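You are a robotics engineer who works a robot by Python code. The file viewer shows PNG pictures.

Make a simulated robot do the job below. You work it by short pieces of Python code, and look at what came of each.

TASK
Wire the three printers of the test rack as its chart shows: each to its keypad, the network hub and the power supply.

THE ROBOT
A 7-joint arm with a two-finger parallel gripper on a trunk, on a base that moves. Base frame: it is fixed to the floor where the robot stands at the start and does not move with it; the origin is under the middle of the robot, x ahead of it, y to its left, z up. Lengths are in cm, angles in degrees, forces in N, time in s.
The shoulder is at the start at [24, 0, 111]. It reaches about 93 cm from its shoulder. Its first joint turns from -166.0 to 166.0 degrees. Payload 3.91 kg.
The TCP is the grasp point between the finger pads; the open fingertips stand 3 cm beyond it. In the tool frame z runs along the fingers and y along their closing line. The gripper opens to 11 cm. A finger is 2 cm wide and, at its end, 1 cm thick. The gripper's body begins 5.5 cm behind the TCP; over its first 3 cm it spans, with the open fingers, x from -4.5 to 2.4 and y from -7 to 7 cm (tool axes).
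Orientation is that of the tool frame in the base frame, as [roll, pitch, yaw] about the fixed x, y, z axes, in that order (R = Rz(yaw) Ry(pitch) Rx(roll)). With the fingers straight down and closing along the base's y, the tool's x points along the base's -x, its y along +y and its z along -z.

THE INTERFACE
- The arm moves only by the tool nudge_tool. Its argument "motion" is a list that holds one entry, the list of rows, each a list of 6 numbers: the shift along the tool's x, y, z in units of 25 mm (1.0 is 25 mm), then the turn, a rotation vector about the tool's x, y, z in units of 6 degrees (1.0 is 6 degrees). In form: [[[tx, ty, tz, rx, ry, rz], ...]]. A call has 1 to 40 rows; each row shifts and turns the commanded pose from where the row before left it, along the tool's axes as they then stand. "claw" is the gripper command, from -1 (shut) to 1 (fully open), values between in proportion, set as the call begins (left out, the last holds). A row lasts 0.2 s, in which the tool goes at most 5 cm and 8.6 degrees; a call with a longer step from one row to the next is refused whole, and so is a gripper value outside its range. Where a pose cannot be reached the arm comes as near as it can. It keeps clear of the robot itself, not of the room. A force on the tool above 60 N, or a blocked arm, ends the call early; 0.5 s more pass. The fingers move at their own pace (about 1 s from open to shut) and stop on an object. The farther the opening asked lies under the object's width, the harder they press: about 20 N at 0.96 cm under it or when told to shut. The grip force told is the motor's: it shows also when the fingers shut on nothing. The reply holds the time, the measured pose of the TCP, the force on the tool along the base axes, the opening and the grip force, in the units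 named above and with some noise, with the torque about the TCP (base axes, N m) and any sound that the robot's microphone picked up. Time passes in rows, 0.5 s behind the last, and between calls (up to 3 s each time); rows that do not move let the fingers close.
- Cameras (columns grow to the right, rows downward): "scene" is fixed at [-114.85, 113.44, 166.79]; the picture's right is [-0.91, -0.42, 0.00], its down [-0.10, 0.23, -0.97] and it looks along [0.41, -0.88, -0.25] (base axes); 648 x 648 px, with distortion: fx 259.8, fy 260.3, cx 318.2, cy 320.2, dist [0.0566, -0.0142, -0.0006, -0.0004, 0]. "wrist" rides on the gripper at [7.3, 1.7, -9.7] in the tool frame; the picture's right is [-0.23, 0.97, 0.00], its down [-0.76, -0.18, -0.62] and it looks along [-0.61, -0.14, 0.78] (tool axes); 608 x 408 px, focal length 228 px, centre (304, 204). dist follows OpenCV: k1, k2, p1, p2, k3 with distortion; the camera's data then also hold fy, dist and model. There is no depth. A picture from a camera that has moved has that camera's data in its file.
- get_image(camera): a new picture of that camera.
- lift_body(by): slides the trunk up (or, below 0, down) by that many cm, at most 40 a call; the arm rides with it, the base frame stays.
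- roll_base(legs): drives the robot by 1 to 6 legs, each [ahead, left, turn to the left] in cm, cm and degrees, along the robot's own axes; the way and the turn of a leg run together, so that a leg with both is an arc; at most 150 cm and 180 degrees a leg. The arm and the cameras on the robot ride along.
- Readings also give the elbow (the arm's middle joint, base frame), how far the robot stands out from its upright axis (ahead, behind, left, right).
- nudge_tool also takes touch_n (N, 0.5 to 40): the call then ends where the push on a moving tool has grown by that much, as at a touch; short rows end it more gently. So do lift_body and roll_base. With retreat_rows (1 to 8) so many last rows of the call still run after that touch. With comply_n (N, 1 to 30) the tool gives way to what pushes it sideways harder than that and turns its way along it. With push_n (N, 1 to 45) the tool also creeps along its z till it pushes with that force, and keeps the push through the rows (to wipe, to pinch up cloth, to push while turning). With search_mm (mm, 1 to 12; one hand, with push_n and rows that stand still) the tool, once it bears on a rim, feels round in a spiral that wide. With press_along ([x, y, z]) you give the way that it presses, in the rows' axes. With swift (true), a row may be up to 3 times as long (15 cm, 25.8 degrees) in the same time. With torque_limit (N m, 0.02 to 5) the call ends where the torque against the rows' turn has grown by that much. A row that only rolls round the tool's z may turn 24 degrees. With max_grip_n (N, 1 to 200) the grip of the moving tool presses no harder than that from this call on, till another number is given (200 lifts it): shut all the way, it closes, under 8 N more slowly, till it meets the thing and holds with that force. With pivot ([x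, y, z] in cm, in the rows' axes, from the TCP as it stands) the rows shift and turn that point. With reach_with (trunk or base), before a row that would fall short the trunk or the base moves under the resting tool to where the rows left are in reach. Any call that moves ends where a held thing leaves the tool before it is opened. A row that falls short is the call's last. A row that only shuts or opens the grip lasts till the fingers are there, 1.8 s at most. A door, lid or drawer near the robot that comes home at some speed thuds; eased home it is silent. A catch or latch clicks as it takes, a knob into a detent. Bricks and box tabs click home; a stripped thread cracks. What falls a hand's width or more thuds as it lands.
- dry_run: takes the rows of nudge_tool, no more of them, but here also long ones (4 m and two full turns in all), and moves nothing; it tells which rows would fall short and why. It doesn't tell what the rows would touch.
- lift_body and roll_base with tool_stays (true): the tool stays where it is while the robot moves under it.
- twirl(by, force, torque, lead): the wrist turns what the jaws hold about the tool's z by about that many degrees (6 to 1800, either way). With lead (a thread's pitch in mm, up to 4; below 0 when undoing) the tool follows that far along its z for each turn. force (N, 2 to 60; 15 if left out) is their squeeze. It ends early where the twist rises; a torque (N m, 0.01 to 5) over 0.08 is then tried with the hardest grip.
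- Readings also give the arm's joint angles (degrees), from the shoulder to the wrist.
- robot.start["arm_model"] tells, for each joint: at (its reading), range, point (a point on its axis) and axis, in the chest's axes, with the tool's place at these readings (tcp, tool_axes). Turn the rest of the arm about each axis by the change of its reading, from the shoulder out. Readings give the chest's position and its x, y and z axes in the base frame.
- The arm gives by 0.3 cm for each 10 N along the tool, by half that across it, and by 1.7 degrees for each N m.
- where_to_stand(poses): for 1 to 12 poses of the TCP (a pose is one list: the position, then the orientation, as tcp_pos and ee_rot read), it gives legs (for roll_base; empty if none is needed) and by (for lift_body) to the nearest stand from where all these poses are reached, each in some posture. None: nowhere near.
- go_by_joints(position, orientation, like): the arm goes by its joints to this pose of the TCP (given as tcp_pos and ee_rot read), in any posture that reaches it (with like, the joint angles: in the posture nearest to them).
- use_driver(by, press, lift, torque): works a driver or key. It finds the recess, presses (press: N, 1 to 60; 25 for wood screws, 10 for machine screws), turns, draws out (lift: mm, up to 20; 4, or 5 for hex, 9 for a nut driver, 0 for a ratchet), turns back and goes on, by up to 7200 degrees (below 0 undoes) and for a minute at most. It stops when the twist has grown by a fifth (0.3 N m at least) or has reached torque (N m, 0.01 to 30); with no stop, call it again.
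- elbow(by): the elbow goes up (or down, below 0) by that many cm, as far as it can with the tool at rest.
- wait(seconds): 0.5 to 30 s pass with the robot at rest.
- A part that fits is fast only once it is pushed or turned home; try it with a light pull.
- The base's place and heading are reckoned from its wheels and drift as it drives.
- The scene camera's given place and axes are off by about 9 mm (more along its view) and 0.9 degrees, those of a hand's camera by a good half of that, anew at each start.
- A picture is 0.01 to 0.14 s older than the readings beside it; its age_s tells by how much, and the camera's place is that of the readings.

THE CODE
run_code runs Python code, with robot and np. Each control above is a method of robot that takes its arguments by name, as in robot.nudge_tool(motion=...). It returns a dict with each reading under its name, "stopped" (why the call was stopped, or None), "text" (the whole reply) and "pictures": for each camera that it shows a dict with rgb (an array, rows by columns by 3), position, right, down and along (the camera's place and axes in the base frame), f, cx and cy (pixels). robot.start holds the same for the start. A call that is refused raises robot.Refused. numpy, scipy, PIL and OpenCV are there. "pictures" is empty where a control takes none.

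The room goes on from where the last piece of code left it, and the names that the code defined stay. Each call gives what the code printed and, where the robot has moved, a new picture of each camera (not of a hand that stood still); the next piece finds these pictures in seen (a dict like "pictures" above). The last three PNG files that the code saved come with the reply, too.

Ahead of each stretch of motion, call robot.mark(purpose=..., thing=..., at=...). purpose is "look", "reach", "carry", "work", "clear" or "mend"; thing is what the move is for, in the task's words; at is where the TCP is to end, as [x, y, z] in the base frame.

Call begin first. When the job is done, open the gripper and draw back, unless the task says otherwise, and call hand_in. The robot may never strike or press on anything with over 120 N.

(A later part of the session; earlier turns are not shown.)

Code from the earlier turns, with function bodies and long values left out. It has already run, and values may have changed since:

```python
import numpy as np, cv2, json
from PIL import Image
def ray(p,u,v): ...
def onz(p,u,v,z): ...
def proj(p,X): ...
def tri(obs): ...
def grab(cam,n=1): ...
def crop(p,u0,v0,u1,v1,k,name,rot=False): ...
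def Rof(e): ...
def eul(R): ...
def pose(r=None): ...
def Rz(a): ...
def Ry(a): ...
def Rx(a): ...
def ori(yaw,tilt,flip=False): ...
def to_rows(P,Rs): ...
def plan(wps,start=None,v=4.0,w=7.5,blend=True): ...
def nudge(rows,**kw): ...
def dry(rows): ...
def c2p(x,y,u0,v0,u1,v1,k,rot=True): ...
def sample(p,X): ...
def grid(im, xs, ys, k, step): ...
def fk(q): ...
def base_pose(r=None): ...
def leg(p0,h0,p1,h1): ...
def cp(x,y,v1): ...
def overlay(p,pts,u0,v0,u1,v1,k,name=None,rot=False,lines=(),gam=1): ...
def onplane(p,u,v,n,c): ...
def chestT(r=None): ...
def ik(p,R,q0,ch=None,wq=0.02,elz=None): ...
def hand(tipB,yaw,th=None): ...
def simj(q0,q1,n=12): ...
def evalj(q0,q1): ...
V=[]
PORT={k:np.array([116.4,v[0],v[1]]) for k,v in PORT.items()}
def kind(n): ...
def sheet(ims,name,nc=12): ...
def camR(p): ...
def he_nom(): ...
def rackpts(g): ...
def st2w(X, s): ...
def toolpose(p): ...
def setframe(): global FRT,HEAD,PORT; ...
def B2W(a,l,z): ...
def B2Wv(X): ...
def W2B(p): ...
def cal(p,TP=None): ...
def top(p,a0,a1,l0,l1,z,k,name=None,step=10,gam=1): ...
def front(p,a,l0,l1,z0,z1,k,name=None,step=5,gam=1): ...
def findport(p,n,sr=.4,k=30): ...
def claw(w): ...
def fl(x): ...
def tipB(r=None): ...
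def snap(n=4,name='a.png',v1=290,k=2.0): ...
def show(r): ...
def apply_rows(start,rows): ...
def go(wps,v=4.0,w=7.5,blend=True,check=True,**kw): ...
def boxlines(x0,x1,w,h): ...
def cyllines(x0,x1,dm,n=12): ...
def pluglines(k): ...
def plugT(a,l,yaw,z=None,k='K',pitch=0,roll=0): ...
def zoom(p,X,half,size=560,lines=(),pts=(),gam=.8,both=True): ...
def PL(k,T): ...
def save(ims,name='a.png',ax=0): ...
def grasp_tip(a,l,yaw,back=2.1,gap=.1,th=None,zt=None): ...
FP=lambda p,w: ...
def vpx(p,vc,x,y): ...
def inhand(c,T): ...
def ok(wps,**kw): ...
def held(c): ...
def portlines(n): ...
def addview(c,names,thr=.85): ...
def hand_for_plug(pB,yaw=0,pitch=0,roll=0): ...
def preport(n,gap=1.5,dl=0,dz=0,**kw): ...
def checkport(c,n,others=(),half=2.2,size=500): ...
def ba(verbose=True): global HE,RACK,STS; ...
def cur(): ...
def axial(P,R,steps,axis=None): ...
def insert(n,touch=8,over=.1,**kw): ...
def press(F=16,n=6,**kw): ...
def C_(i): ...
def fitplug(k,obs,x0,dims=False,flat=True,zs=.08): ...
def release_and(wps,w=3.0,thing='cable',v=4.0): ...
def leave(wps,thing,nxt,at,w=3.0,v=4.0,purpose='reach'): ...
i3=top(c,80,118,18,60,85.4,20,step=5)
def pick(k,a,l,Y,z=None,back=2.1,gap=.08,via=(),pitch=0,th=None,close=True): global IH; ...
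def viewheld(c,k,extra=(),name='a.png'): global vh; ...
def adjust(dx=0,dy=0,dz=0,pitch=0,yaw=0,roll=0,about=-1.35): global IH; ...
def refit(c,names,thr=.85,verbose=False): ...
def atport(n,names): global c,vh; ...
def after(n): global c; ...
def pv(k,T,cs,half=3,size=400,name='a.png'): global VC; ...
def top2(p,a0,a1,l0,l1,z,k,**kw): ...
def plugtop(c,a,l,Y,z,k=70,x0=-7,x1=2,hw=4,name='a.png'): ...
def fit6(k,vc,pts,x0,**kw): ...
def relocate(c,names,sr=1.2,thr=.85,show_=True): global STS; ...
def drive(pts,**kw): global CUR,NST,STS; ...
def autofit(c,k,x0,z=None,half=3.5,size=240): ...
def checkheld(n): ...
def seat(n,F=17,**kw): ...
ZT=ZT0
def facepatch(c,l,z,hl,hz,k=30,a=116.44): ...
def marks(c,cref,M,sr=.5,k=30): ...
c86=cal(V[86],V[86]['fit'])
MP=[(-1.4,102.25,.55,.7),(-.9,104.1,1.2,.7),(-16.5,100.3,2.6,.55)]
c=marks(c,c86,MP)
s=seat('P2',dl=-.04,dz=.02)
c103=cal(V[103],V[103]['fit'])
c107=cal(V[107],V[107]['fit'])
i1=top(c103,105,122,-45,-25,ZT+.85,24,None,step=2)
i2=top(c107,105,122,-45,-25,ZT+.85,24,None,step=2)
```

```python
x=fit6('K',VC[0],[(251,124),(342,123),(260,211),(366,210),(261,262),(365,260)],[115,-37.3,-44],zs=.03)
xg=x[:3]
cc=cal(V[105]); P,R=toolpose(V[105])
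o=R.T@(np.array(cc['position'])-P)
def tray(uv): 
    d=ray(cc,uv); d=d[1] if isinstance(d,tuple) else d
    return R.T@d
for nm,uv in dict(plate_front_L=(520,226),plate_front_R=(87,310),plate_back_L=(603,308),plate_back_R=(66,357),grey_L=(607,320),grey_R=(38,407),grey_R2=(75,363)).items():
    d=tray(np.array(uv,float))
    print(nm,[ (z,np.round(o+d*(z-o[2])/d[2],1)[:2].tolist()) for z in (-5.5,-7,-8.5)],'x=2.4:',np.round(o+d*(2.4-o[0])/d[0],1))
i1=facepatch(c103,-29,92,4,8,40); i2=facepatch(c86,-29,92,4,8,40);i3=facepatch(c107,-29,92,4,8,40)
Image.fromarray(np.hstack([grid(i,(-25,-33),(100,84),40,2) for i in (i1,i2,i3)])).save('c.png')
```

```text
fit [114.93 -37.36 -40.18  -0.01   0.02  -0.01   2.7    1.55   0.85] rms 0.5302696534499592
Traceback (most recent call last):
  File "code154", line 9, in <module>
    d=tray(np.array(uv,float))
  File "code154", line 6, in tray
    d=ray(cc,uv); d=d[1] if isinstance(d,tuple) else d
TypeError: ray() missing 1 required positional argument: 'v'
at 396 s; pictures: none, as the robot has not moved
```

```python
def tray(uv):
    d=np.array(cc['along'])+np.array(cc['right'])*(uv[0]-cc['cx'])/cc['f']+np.array(cc['down'])*(uv[1]-cc['cy'])/cc['f']
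    return R.T@d
for nm,uv in dict(plate_front_L=(520,226),plate_front_R=(87,310),plate_back_L=(603,308),plate_back_R=(66,357),grey_L=(607,320),grey_R=(38,407),grey_R2=(75,363)).items():
    d=tray(np.array(uv,float))
    print(nm,[ (z,np.round(o+d*(z-o[2])/d[2],1)[:2].tolist()) for z in (-5.5,-7,-8.5)],'x=2.4:',np.round(o+d*(2.4-o[0])/d[0],1))
i1=facepatch(c103,-29,92,4,8,40); i2=facepatch(c86,-29,92,4,8,40);i3=facepatch(c107,-29,92,4,8,40)
Image.fromarray(np.hstack([grid(i,(-25,-33),(100,84),40,2) for i in (i1,i2,i3)])).save('c.png')
```

```text
plate_front_L [(-5.5, [2.1, 5.7]), (-7, [4.0, 4.1]), (-8.5, [5.8, 2.5])] x=2.4: [ 2.4  5.4 -5.7]
plate_front_R [(-5.5, [1.0, -7.8]), (-7, [3.3, -4.3]), (-8.5, [5.5, -0.8])] x=2.4: [ 2.4 -5.6 -6.4]
plate_back_L [(-5.5, [-3.0, 9.9]), (-7, [0.8, 6.7]), (-8.5, [4.6, 3.5])] x=2.4: [ 2.4  5.3 -7.6]
plate_back_R [(-5.5, [-2.6, -12.4]), (-7, [1.0, -7.1]), (-8.5, [4.7, -1.9])] x=2.4: [ 2.4 -5.2 -7.6]
grey_L [(-5.5, [-4.1, 10.6]), (-7, [0.1, 7.1]), (-8.5, [4.3, 3.7])] x=2.4: [ 2.4  5.2 -7.8]
grey_R [(-5.5, [-10.7, -23.4]), (-7, [-4.0, -14.0]), (-8.5, [2.7, -4.6])] x=2.4: [ 2.4 -5.  -8.4]
grey_R2 [(-5.5, [-3.4, -12.6]), (-7, [0.6, -7.3]), (-8.5, [4.5, -2.0])] x=2.4: [ 2.4 -4.8 -7.7]
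at 396 s; pictures: c.png
```

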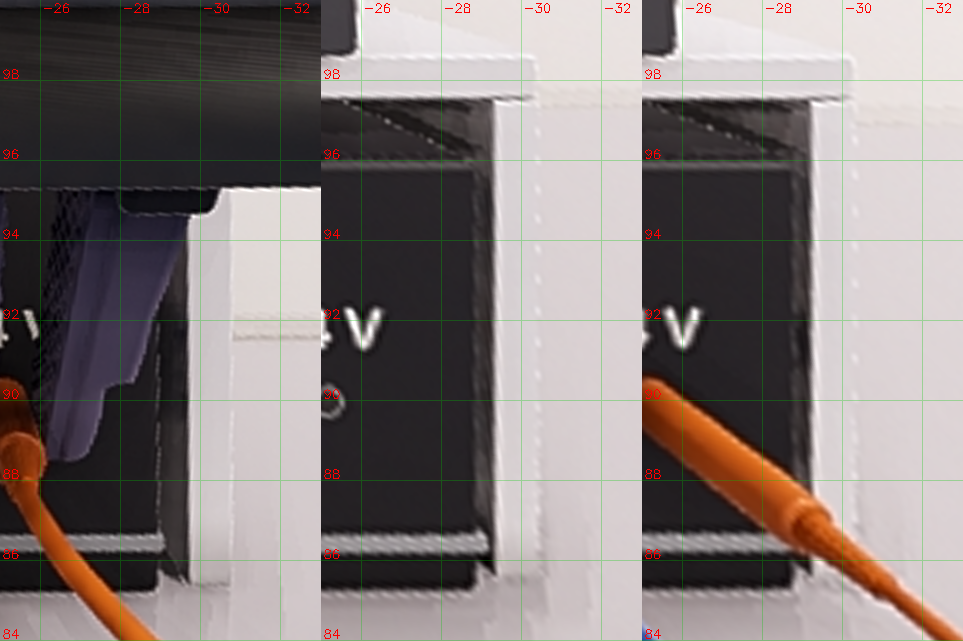

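```python
gt=grasp_tip(xg[0],xg[1],-37)
wps=[hand([106,-11,108],-6),hand([104,-28,103],-26),hand(gt+[-2.2,0,6],-35)]
print(ok(wps+[hand(gt,-37)]))
r=leave(wps,'power cable of printer C','keypad cable of printer C',hand(gt,-37)[0],w=2.2)
c=snap(4,'b.png',v1=408,k=1.5)
pv('K',plugT(*xg,k='K'),[c],name='a.png',size=500)
p=grab('scene',4); crop(p,130,280,330,400,5,'c.png')
```

```text
(True, 'every row is in reach')
t 400.9 tip [112.39 -36.63  91.61] yaw -35.4 tilt 38.4 roll 0.7 Fb [-0.52 -0.85 -0.8 ] T [0.01, -0.03, 0.0] w 2.14 gf 0.0
   q [-52.5, 79.7, 80.7, 87.1, -80.5, -60.2, 3.4] elbow [ 68.11 -12.13 105.26]
view 110
at 401 s; pictures: scene, wrist, b.png, a.png, c.png
```

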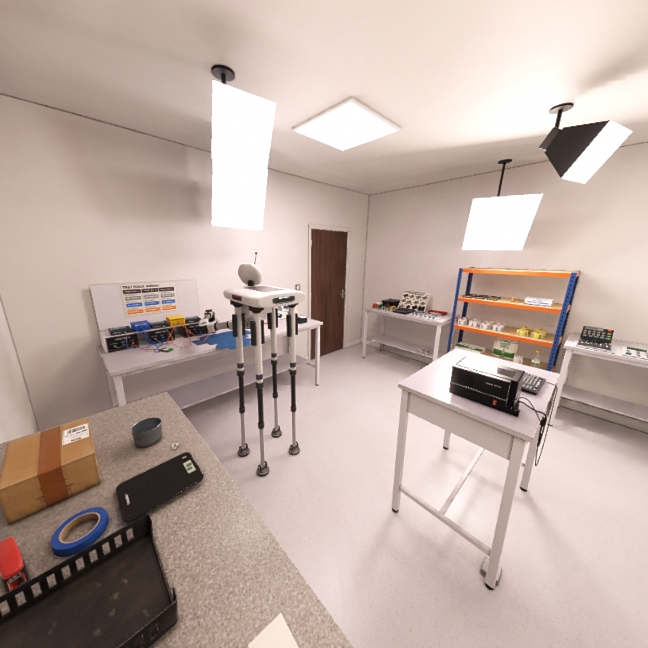

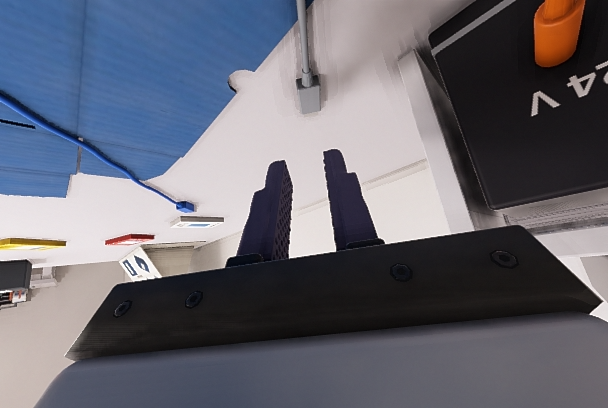

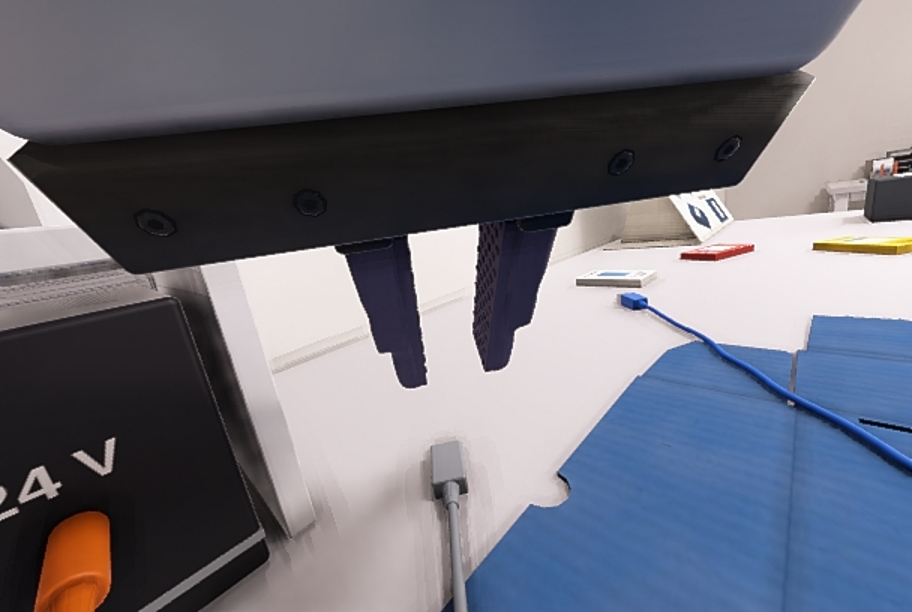

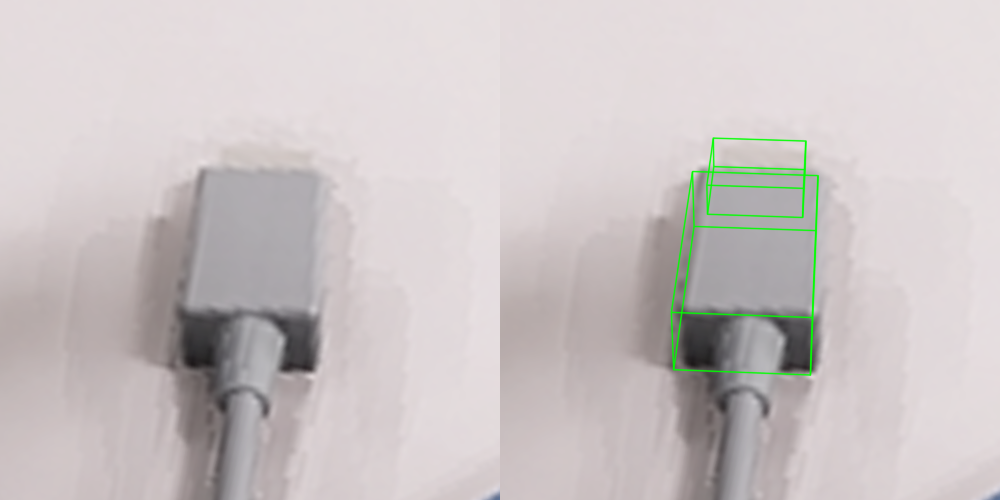

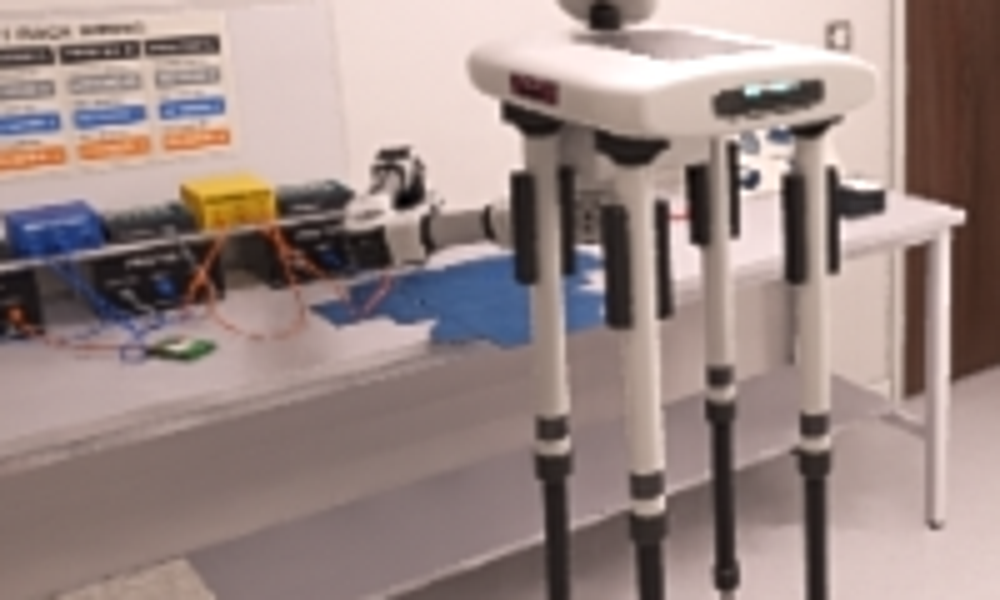

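```python
x=fit6('K',VC[0],[(201,169),(324,172),(181,310),(317,314),(184,366),(316,371)],xg,zs=.03); xg=x[:3]
Y=xg[2]+2.0
piv=np.array(xg[:2])-1.9*np.array([np.cos(np.radians(xg[2])),np.sin(np.radians(xg[2]))])
fr=piv+1.9*np.array([np.cos(np.radians(Y)),np.sin(np.radians(Y))])
gt=grasp_tip(fr[0],fr[1],Y,gap=.06)
r=go([hand(gt+[-.3,0,2.5],Y),hand(gt+[0,0,1.2],Y),hand(gt,Y)],v=1.0,touch_n=4,claw=claw(3.0))
if not r['stopped']:
    r=nudge([[0]*6],claw=-1.0)
    c=snap(name=None); IH=inhand(c,plugT(fr[0],fr[1],Y,k='K')); print(IH[0]); viewheld(c,'K')
```

```text
fit [114.92 -37.47 -40.26  -0.    -0.03  -0.03   2.7    1.55   0.85] rms 0.34100401716089956
t 404.0 tip [114.06 -36.61  85.72] yaw -38.0 tilt 38.3 roll -0.2 Fb [-0.13  0.59  0.1 ] T [0.03, 0.0, 0.02] w 2.96 gf 0.0
   q [-49.5, 75.2, 82.4, 79.7, -81.3, -56.9, 11.8] elbow [ 69.19 -13.93 102.11]
t 404.8 tip [114.04 -36.61  85.76] yaw -37.9 tilt 38.3 roll -0.1 Fb [0.56 0.22 0.7 ] T [0.0, -0.03, 0.01] w 1.48 gf 19.9
   q [-49.5, 75.2, 82.4, 79.7, -81.3, -56.9, 11.7] elbow [ 69.19 -13.93 102.11]
    mean force: [-0.24, 0.44, 0.1]
view 111
[-0.74  0.    4.01]
at 405 s; pictures: scene, wrist, a.png
```

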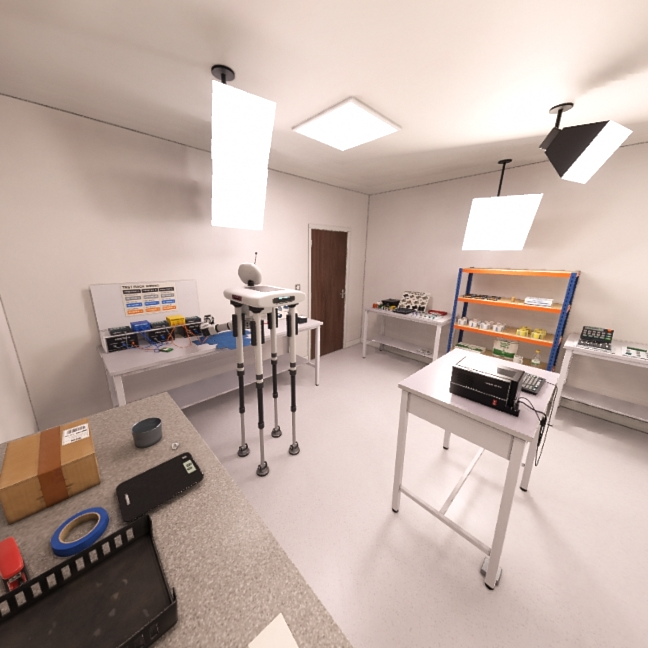

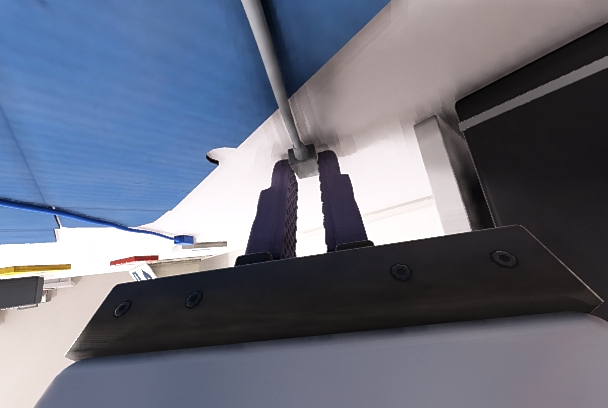

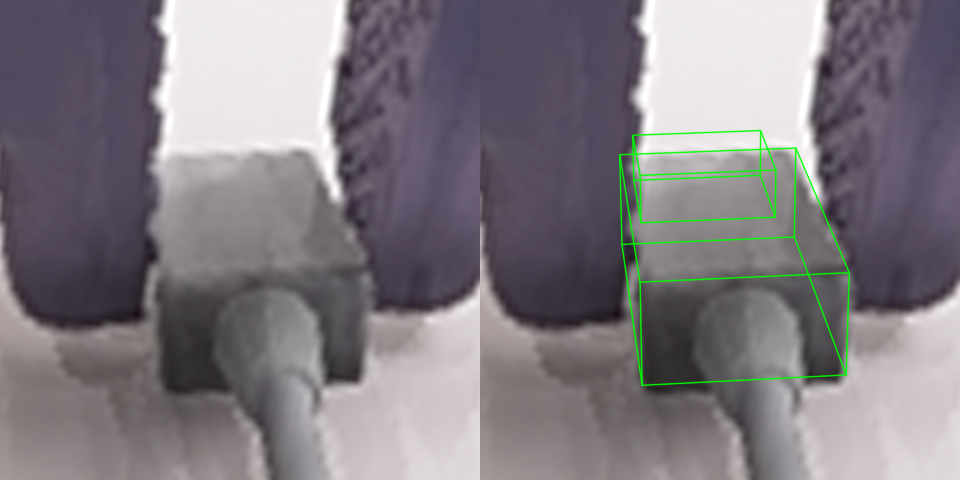

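```python
adjust(0,.02,-.01)
robot.mark(purpose='carry',thing='keypad cable of printer C',at=fl(hand_for_plug(PORT['KC'])[0]))
r=go([hand([112,-36.5,90],-35),hand([107,-31,98.5],-18),preport('KC',4.8,dl=-1,dz=.3,yaw=-2),preport('KC',3),preport('KC',1.5)],v=3.0)
c=snap(4,'b.png',v1=408,k=1.5)
c=marks(c,c86,[(-16,100.3,2.1,.55),(-19.1,91.8,1.6,.65),(-13.1,91.8,2.4,.6),(-25.1,91.8,1.5,.6)]); checkheld('KC')
```

```text
t 407.6 tip [112.91 -21.23 100.4 ] yaw -0.2 tilt 37.8 roll 0.0 Fb [ 0.74 -0.24 -1.  ] T [0.0, -0.01, -0.01] w 1.48 gf 19.5
   q [-59.2, 88.4, 76.9, 86.1, -70.8, -68.7, -26.9] elbow [ 65.16  -8.9  111.21]
view 112
(-16, 100.3) shift -0.03 0.0 0.96
(-19.1, 91.8) shift -0.03 0.0 0.98
(-13.1, 91.8) shift -0.03 0.0 0.97
(-25.1, 91.8) shift -0.03 0.0 0.96
pose shift [-0.    0.03  0.  ] res 0.005106162011031757
plug tip - port [-1.32 -0.04 -0.2 ] axis [57.3  -0.2  -0.48]
at 408 s; pictures: scene, wrist, b.png, a.png
```

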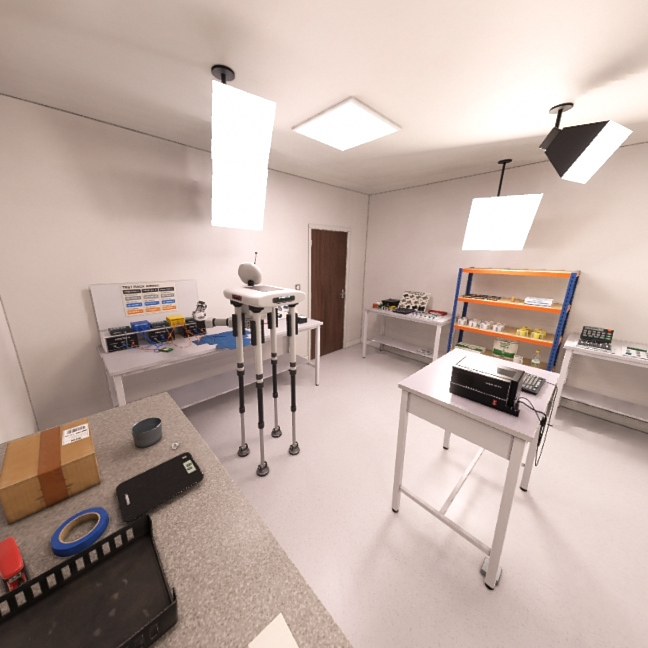

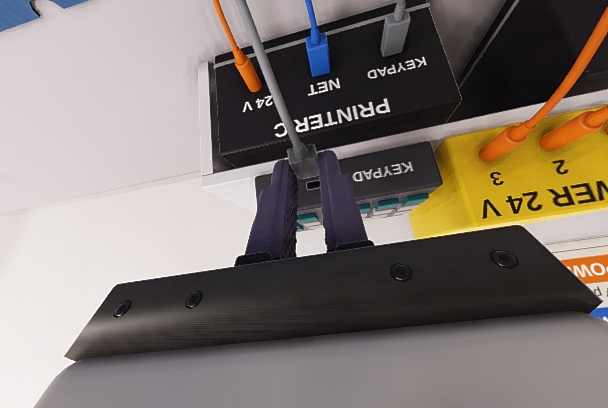

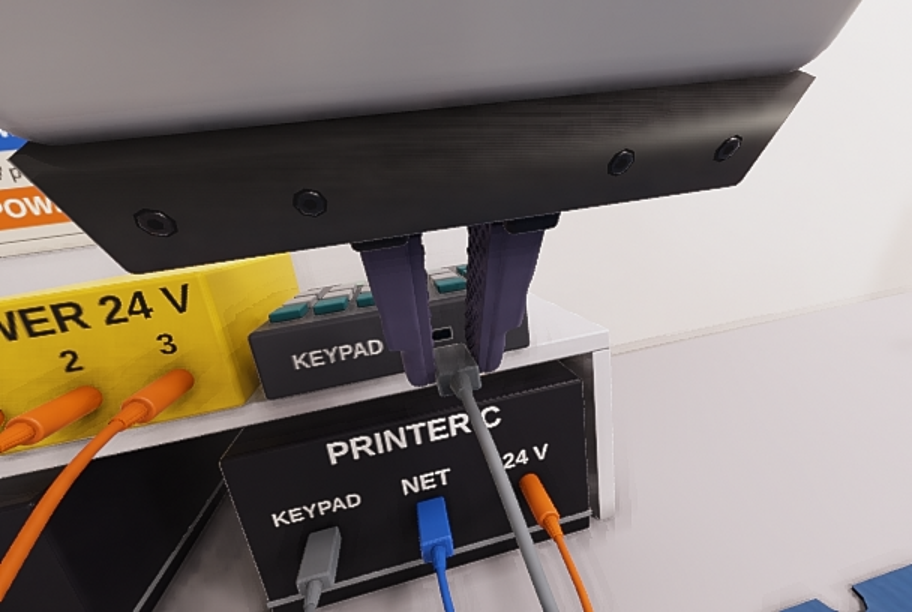

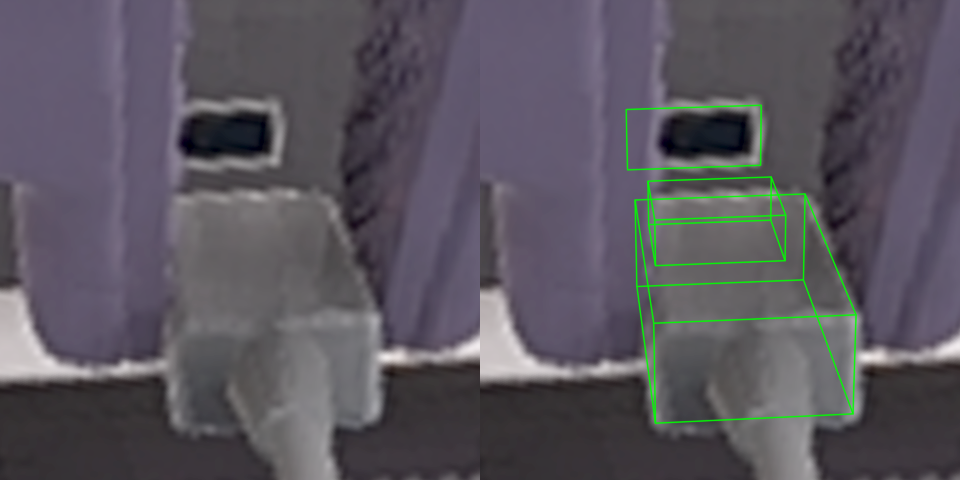

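```python
MK=[(-15.8,100.3,1.9,.55),(-19.1,91.8,1.6,.65),(-13.1,91.8,2.4,.6),(-9,102.25,.55,.7)]
robot.mark(purpose='work',thing='keypad cable of printer C',at=fl(hand_for_plug(PORT['KC'])[0]))
r=go([preport('KC',.55,dz=.02)],v=.4,blend=False)
c=snap(4,None); c=marks(c,c86,MK[:3]); checkheld('KC')
```

```text
t 408.6 tip [113.71 -21.21 100.52] yaw 0.3 tilt 38.5 roll -0.1 Fb [-0.    0.54 -0.3 ] T [-0.02, 0.01, 0.03] w 1.48 gf 19.6
   q [-58.5, 87.6, 77.3, 85.1, -69.4, -67.6, -27.4] elbow [ 65.76  -9.33 111.47]
view 113
(-15.8, 100.3) shift 0.0 0.0 0.95
(-19.1, 91.8) shift 0.0 0.0 0.97
(-13.1, 91.8) shift 0.0 0.0 0.96
pose shift [0. 0. 0.] res 0.0
plug tip - port [-0.51 -0.02  0.06] axis [57.3   0.3   0.24]
at 409 s; pictures: scene, wrist, a.png
```

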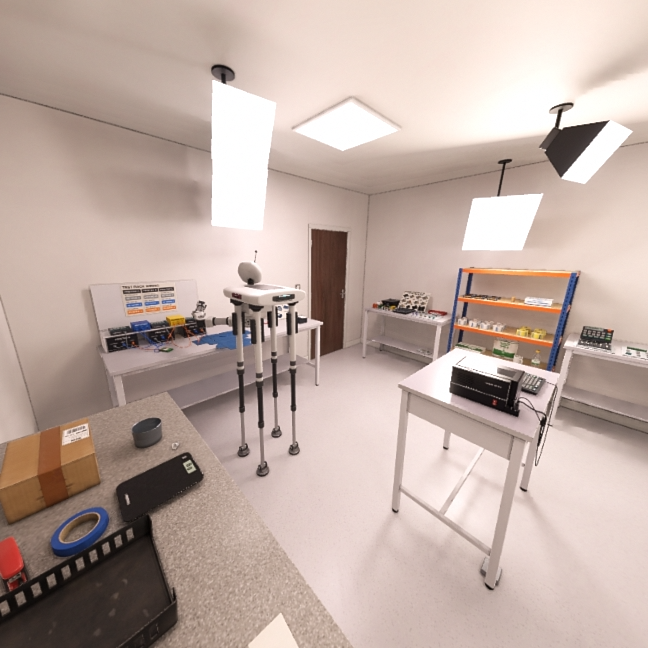

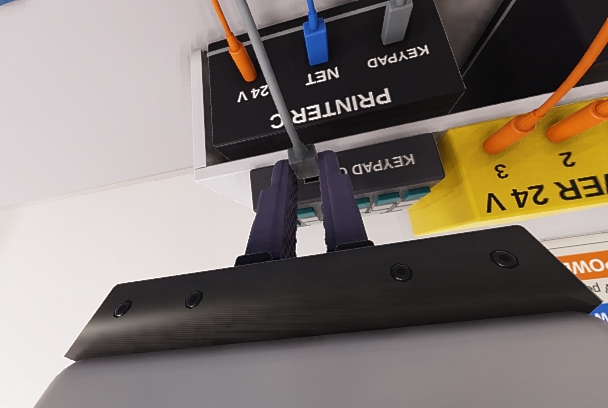

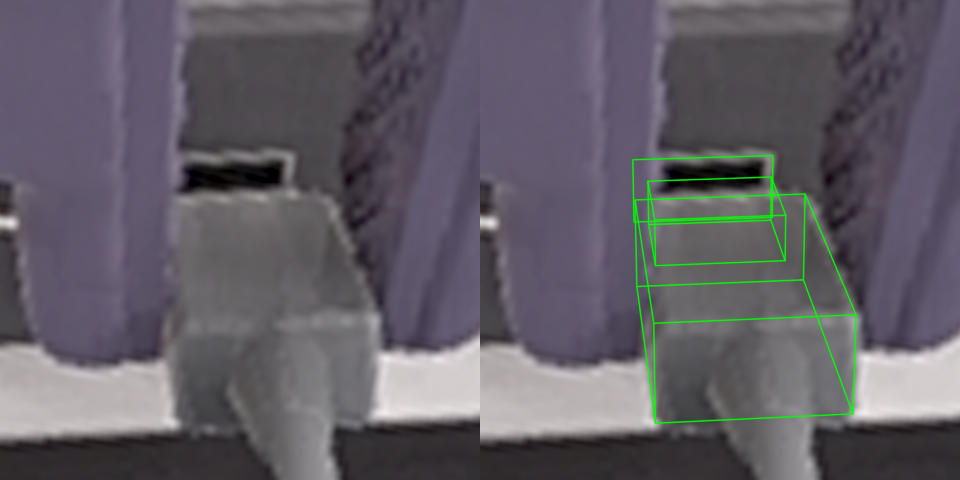

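```python
s=seat('KC',dz=.05); print(s); after('KC')
```

```text
t 411.4 tip [114.59 -21.1  100.71] yaw -0.0 tilt 38.3 roll -0.1 Fb [-1.    0.89 -1.3 ] T [0.02, 0.06, 0.0] w 1.48 gf 19.7
   q [-56.9, 87.5, 76.9, 82.4, -69.9, -67.6, -25.5] elbow [ 66.34  -9.76 111.56]
    stopped in row 11: the force on the tool changed by as much as was asked; the commanded pose now lies on the row's line, as far along as the tool got
body front - port [-0.64  0.07  0.12]
t 413.5 tip [115.4  -21.13 100.65] yaw -0.1 tilt 37.6 roll -0.0 Fb [-9.94  0.86 -3.3 ] T [0.14, 0.38, 0.07] w 1.48 gf 20.2
   q [-55.0, 87.8, 76.7, 79.4, -70.3, -68.0, -24.3] elbow [ 67.53 -10.44 111.87]
    mean force: [-7.26, 3.61, -2.58]
    heard: snap
body front - port [0.16 0.04 0.06]
True
view 114
at 414 s; pictures: scene, wrist, a.png
```

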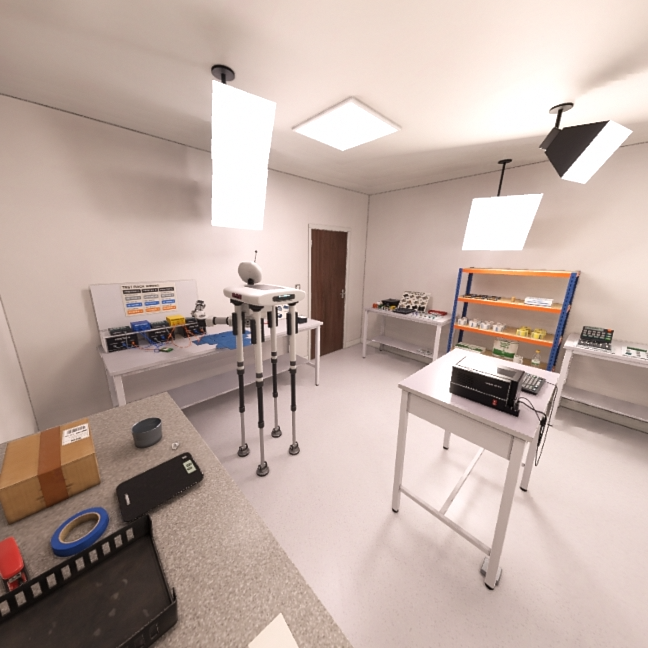

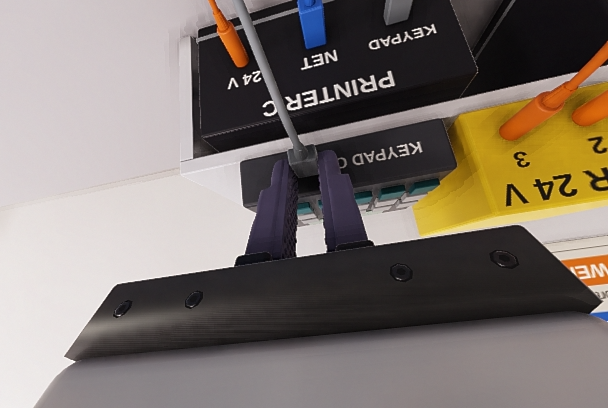

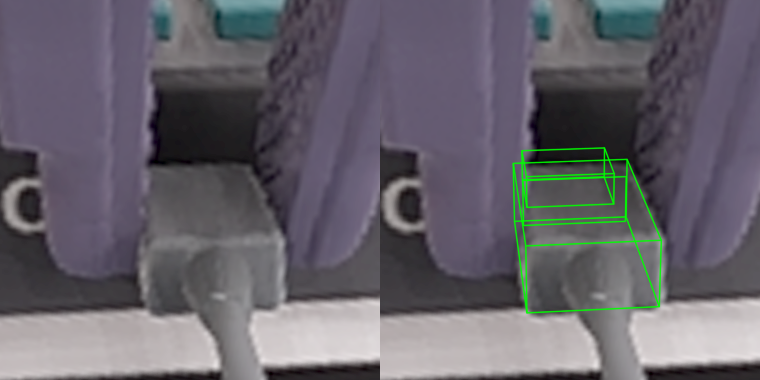

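```python
gt=grasp_tip(116.3,-67,-45)
wps=[hand([107,-27,107],-8),hand(gt+[-5,12,12],-38),hand(gt+[-.8,.8,5.5],-45)]
print(ok(wps+[hand(gt,-45)]))
r=leave(wps,'keypad cable of printer C','network cable of printer C',hand(gt,-45)[0],w=2.9)
c=snap(4,'b.png',v1=408,k=1.5)
xb=autofit(c,'N',[116.3,-67,-45])
pv('N',plugT(*xb,k='N'),[c],name='a.png',size=500)
p=grab('scene',6); crop(p,110,300,250,380,7,'c.png')
```

```text
(True, 'every row is in reach')
t 418.5 tip [114.96 -65.33  91.35] yaw -44.9 tilt 38.4 roll 0.4 Fb [ 0.22 -0.02  0.8 ] T [0.0, 0.01, -0.01] w 2.9 gf 0.1
   q [-19.0, 81.3, 80.4, 71.2, -74.4, -58.0, -6.2] elbow [ 78.9  -29.57 107.05]
view 115
auto [115.19 -66.2  -54.19] miss 0.02787897988278156
at 419 s; pictures: scene, wrist, b.png, a.png, c.png
```

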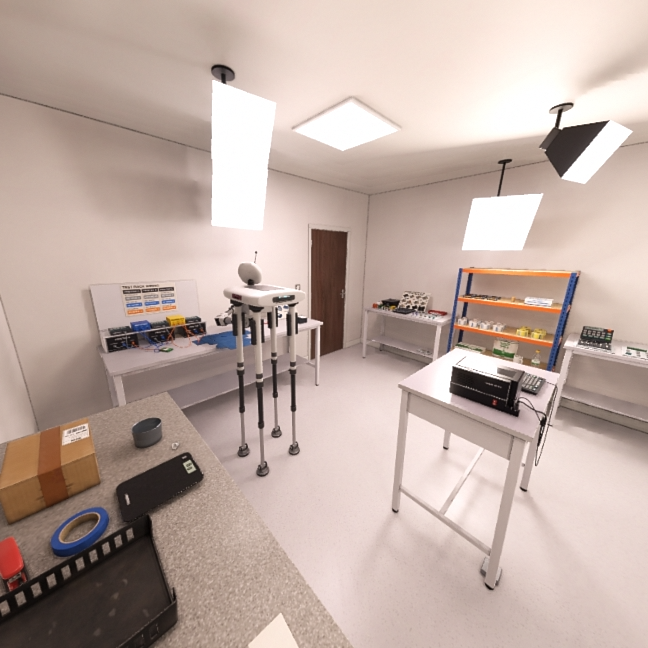

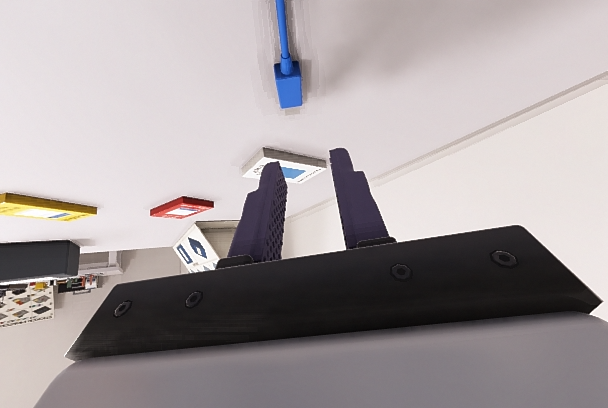

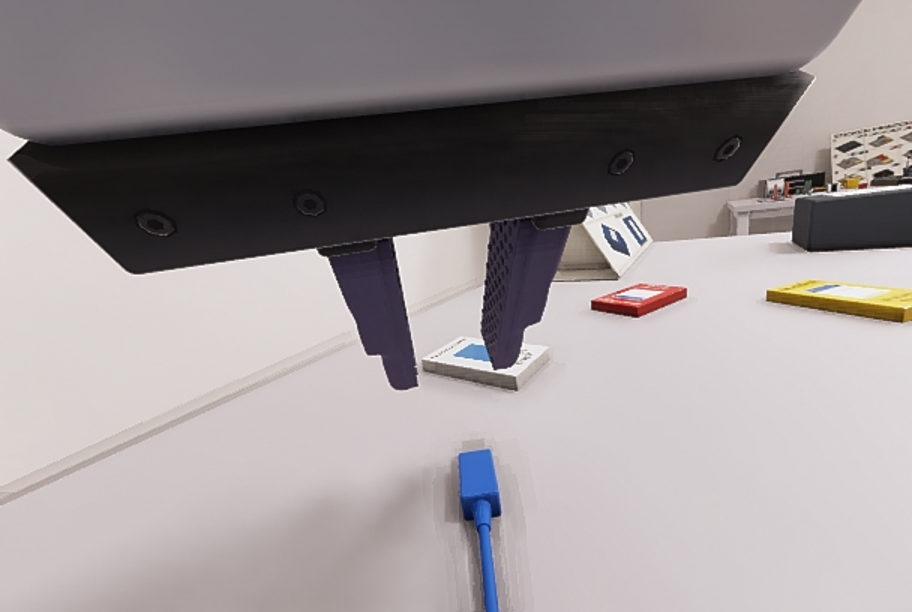

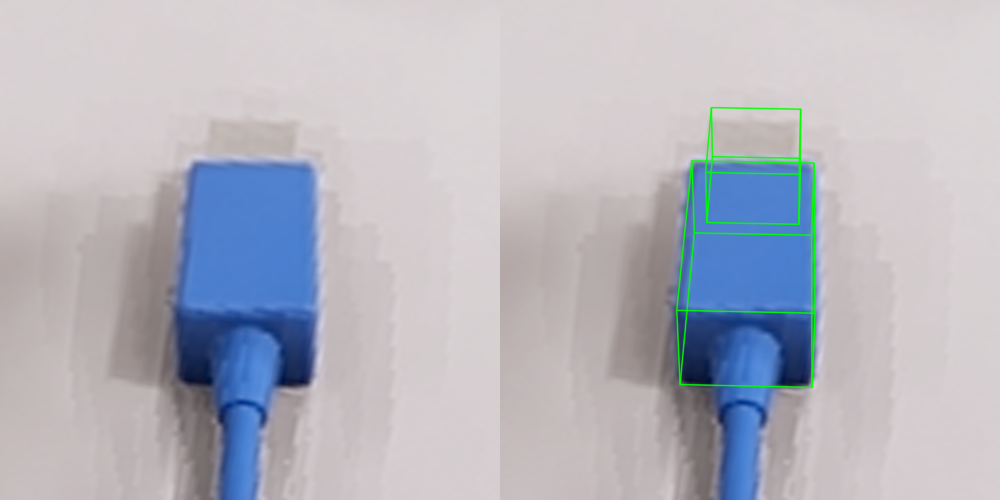

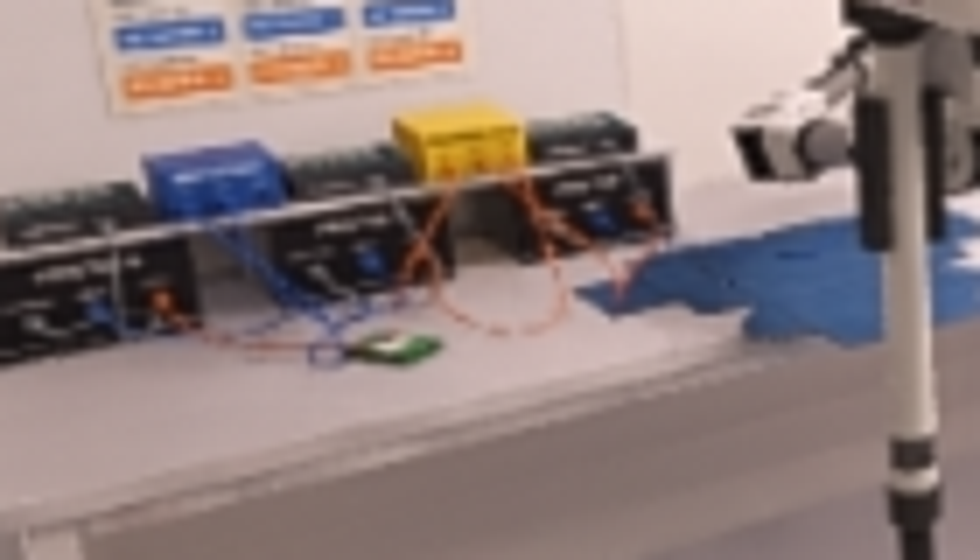

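```python
r=pick('N',*xb,gap=.08,via=[hand(grasp_tip(*xb)+[0,0,3],xb[2])])
```

```text
t 421.3 tip [114.46 -65.25  85.84] yaw -54.1 tilt 38.4 roll 0.4 Fb [-0.15  0.37 -1.2 ] T [0.0, -0.01, 0.0] w 2.9 gf 0.1
   q [-19.1, 75.9, 80.7, 67.2, -79.2, -54.8, 9.9] elbow [ 78.38 -29.7  103.39]
t 422.1 tip [114.46 -65.25  85.84] yaw -54.0 tilt 38.4 roll 0.4 Fb [-0.34  0.84  0.8 ] T [0.02, -0.02, 0.03] w 1.51 gf 20.4
   q [-19.1, 75.9, 80.7, 67.2, -79.2, -54.8, 9.9] elbow [ 78.38 -29.7  103.39]
    mean force: [0.16, -0.25, 0.0]
view 116
IH [-0.85  0.    3.96]
at 422 s; pictures: scene, wrist, a.png
```

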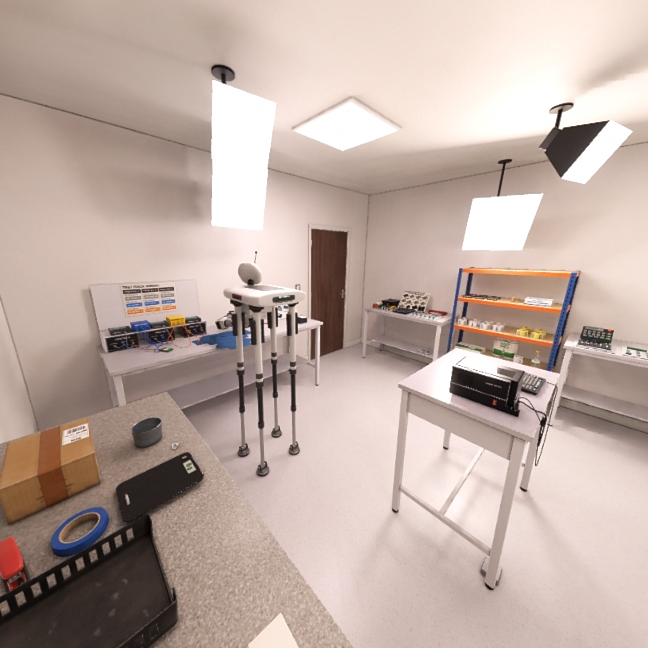

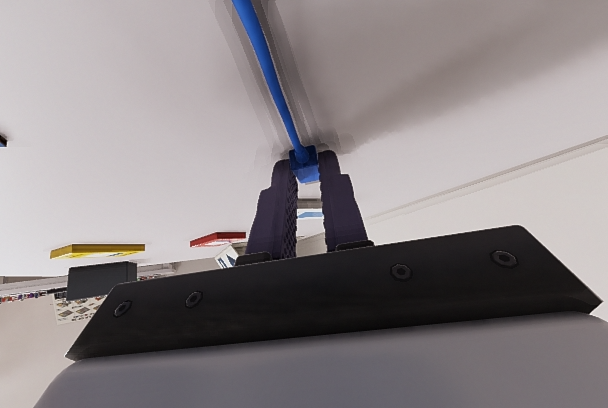

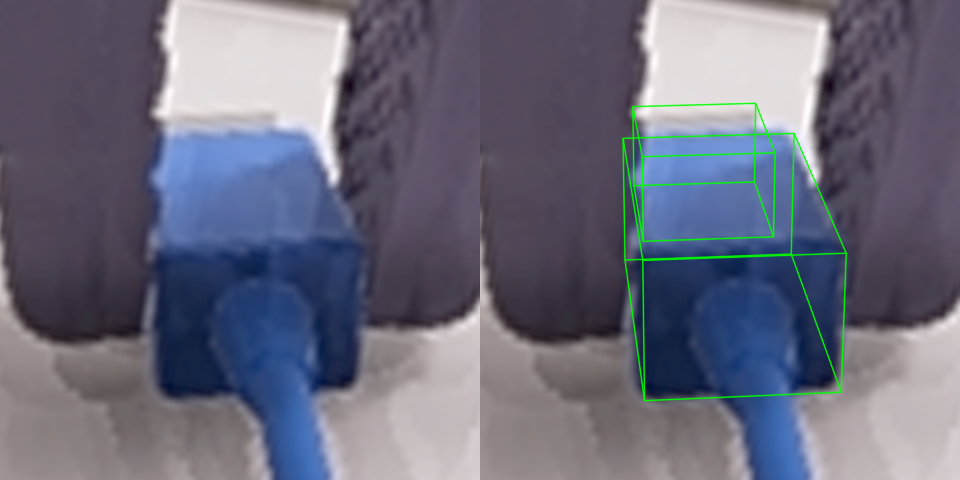

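```python
adjust(.05,.04,.03)
robot.mark(purpose='carry',thing='network cable of printer C',at=fl(hand_for_plug(PORT['N3'])[0]))
r=go([hand([112.5,-63,92],-52),hand([101,-48,107],-30),hand([95,-24,112],0)],v=4.0)
c=snap(4,'b.png',v1=300,k=1.9)
p=grab('scene',6); crop(p,110,300,250,380,7,'c.png')
```

```text
t 425.8 tip [ 95.16 -23.95 112.27] yaw -0.5 tilt 37.9 roll -0.2 Fb [ 0.02 -0.32  0.  ] T [0.03, -0.03, -0.04] w 1.5 gf 20.4
   q [-76.6, 93.3, 60.2, 115.8, -82.5, -85.7, -38.4] elbow [ 55.12  -4.07 114.72]
view 117
at 426 s; pictures: scene, wrist, b.png, c.png
```

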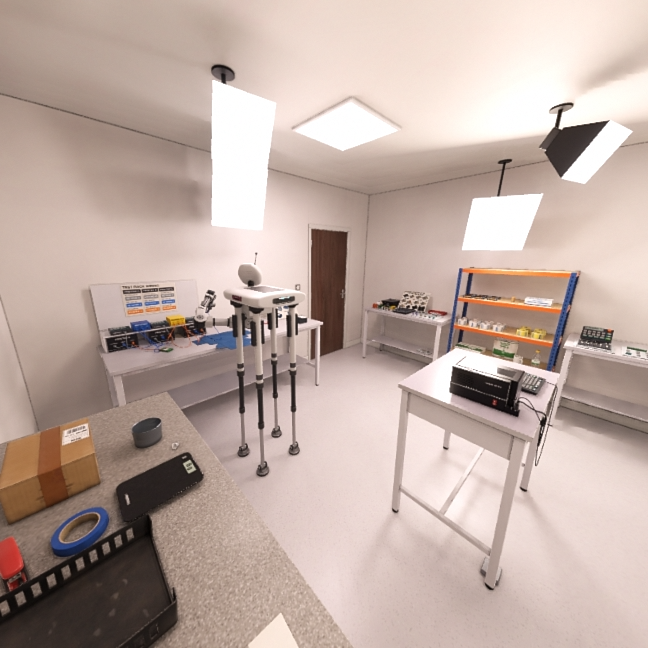

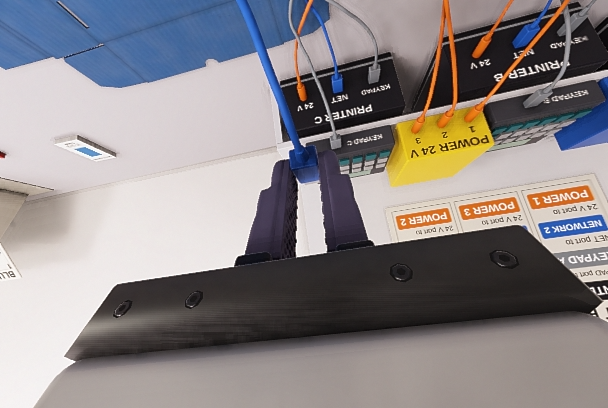

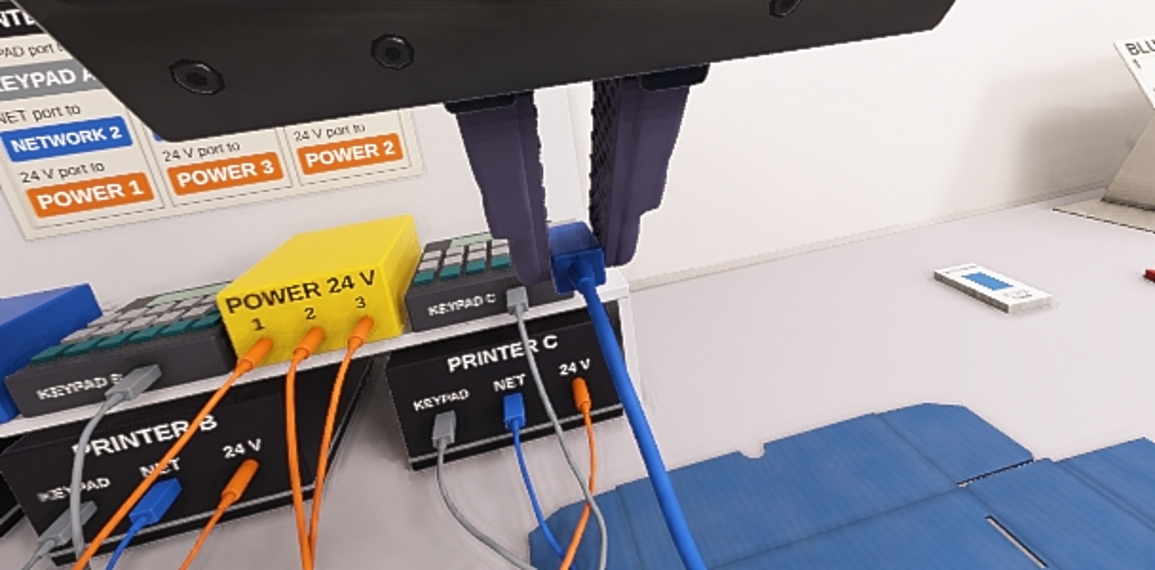

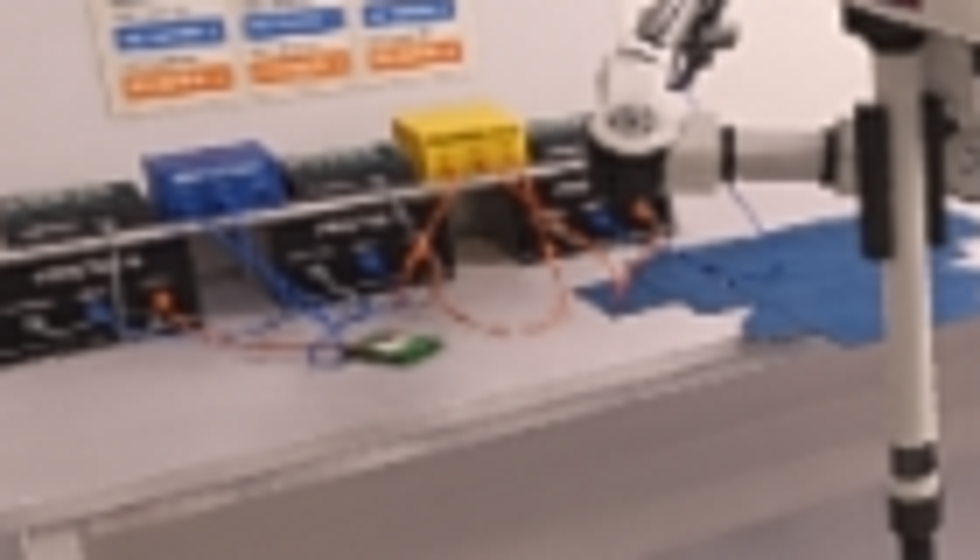

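```python
r=drive([(22,-11,0)])
c=snap(4,'b.png',v1=300,k=1.9)
c=relocate(c,['N3'],sr=1.2,thr=.8)
p=grab('scene',6); crop(p,110,300,250,380,7,'a.png')
```

```text
t 428.3 tip [ 97.4    3.18 112.08] yaw -1.1 tilt 37.7 roll -0.2 Fb [-0.71  0.15  0.4 ] T [-0.03, -0.03, -0.02] w 1.5 gf 20.2
   q [-76.5, 93.2, 60.2, 115.8, -82.5, -85.7, -38.4] elbow [ 57.38  23.22 114.74]
base [ 22.27 -10.82] -0.1352227741087475
view 118
N3 [0.45 0.05] 0.95; 
N3 [0. 0.] 0.93; 
frame shift [ 0.08  0.48 -0.01] sd [0.25 0.14 0.7 ] res 0.004857133313350914
at 428 s; pictures: scene, wrist, b.png, c.png, a.png
```

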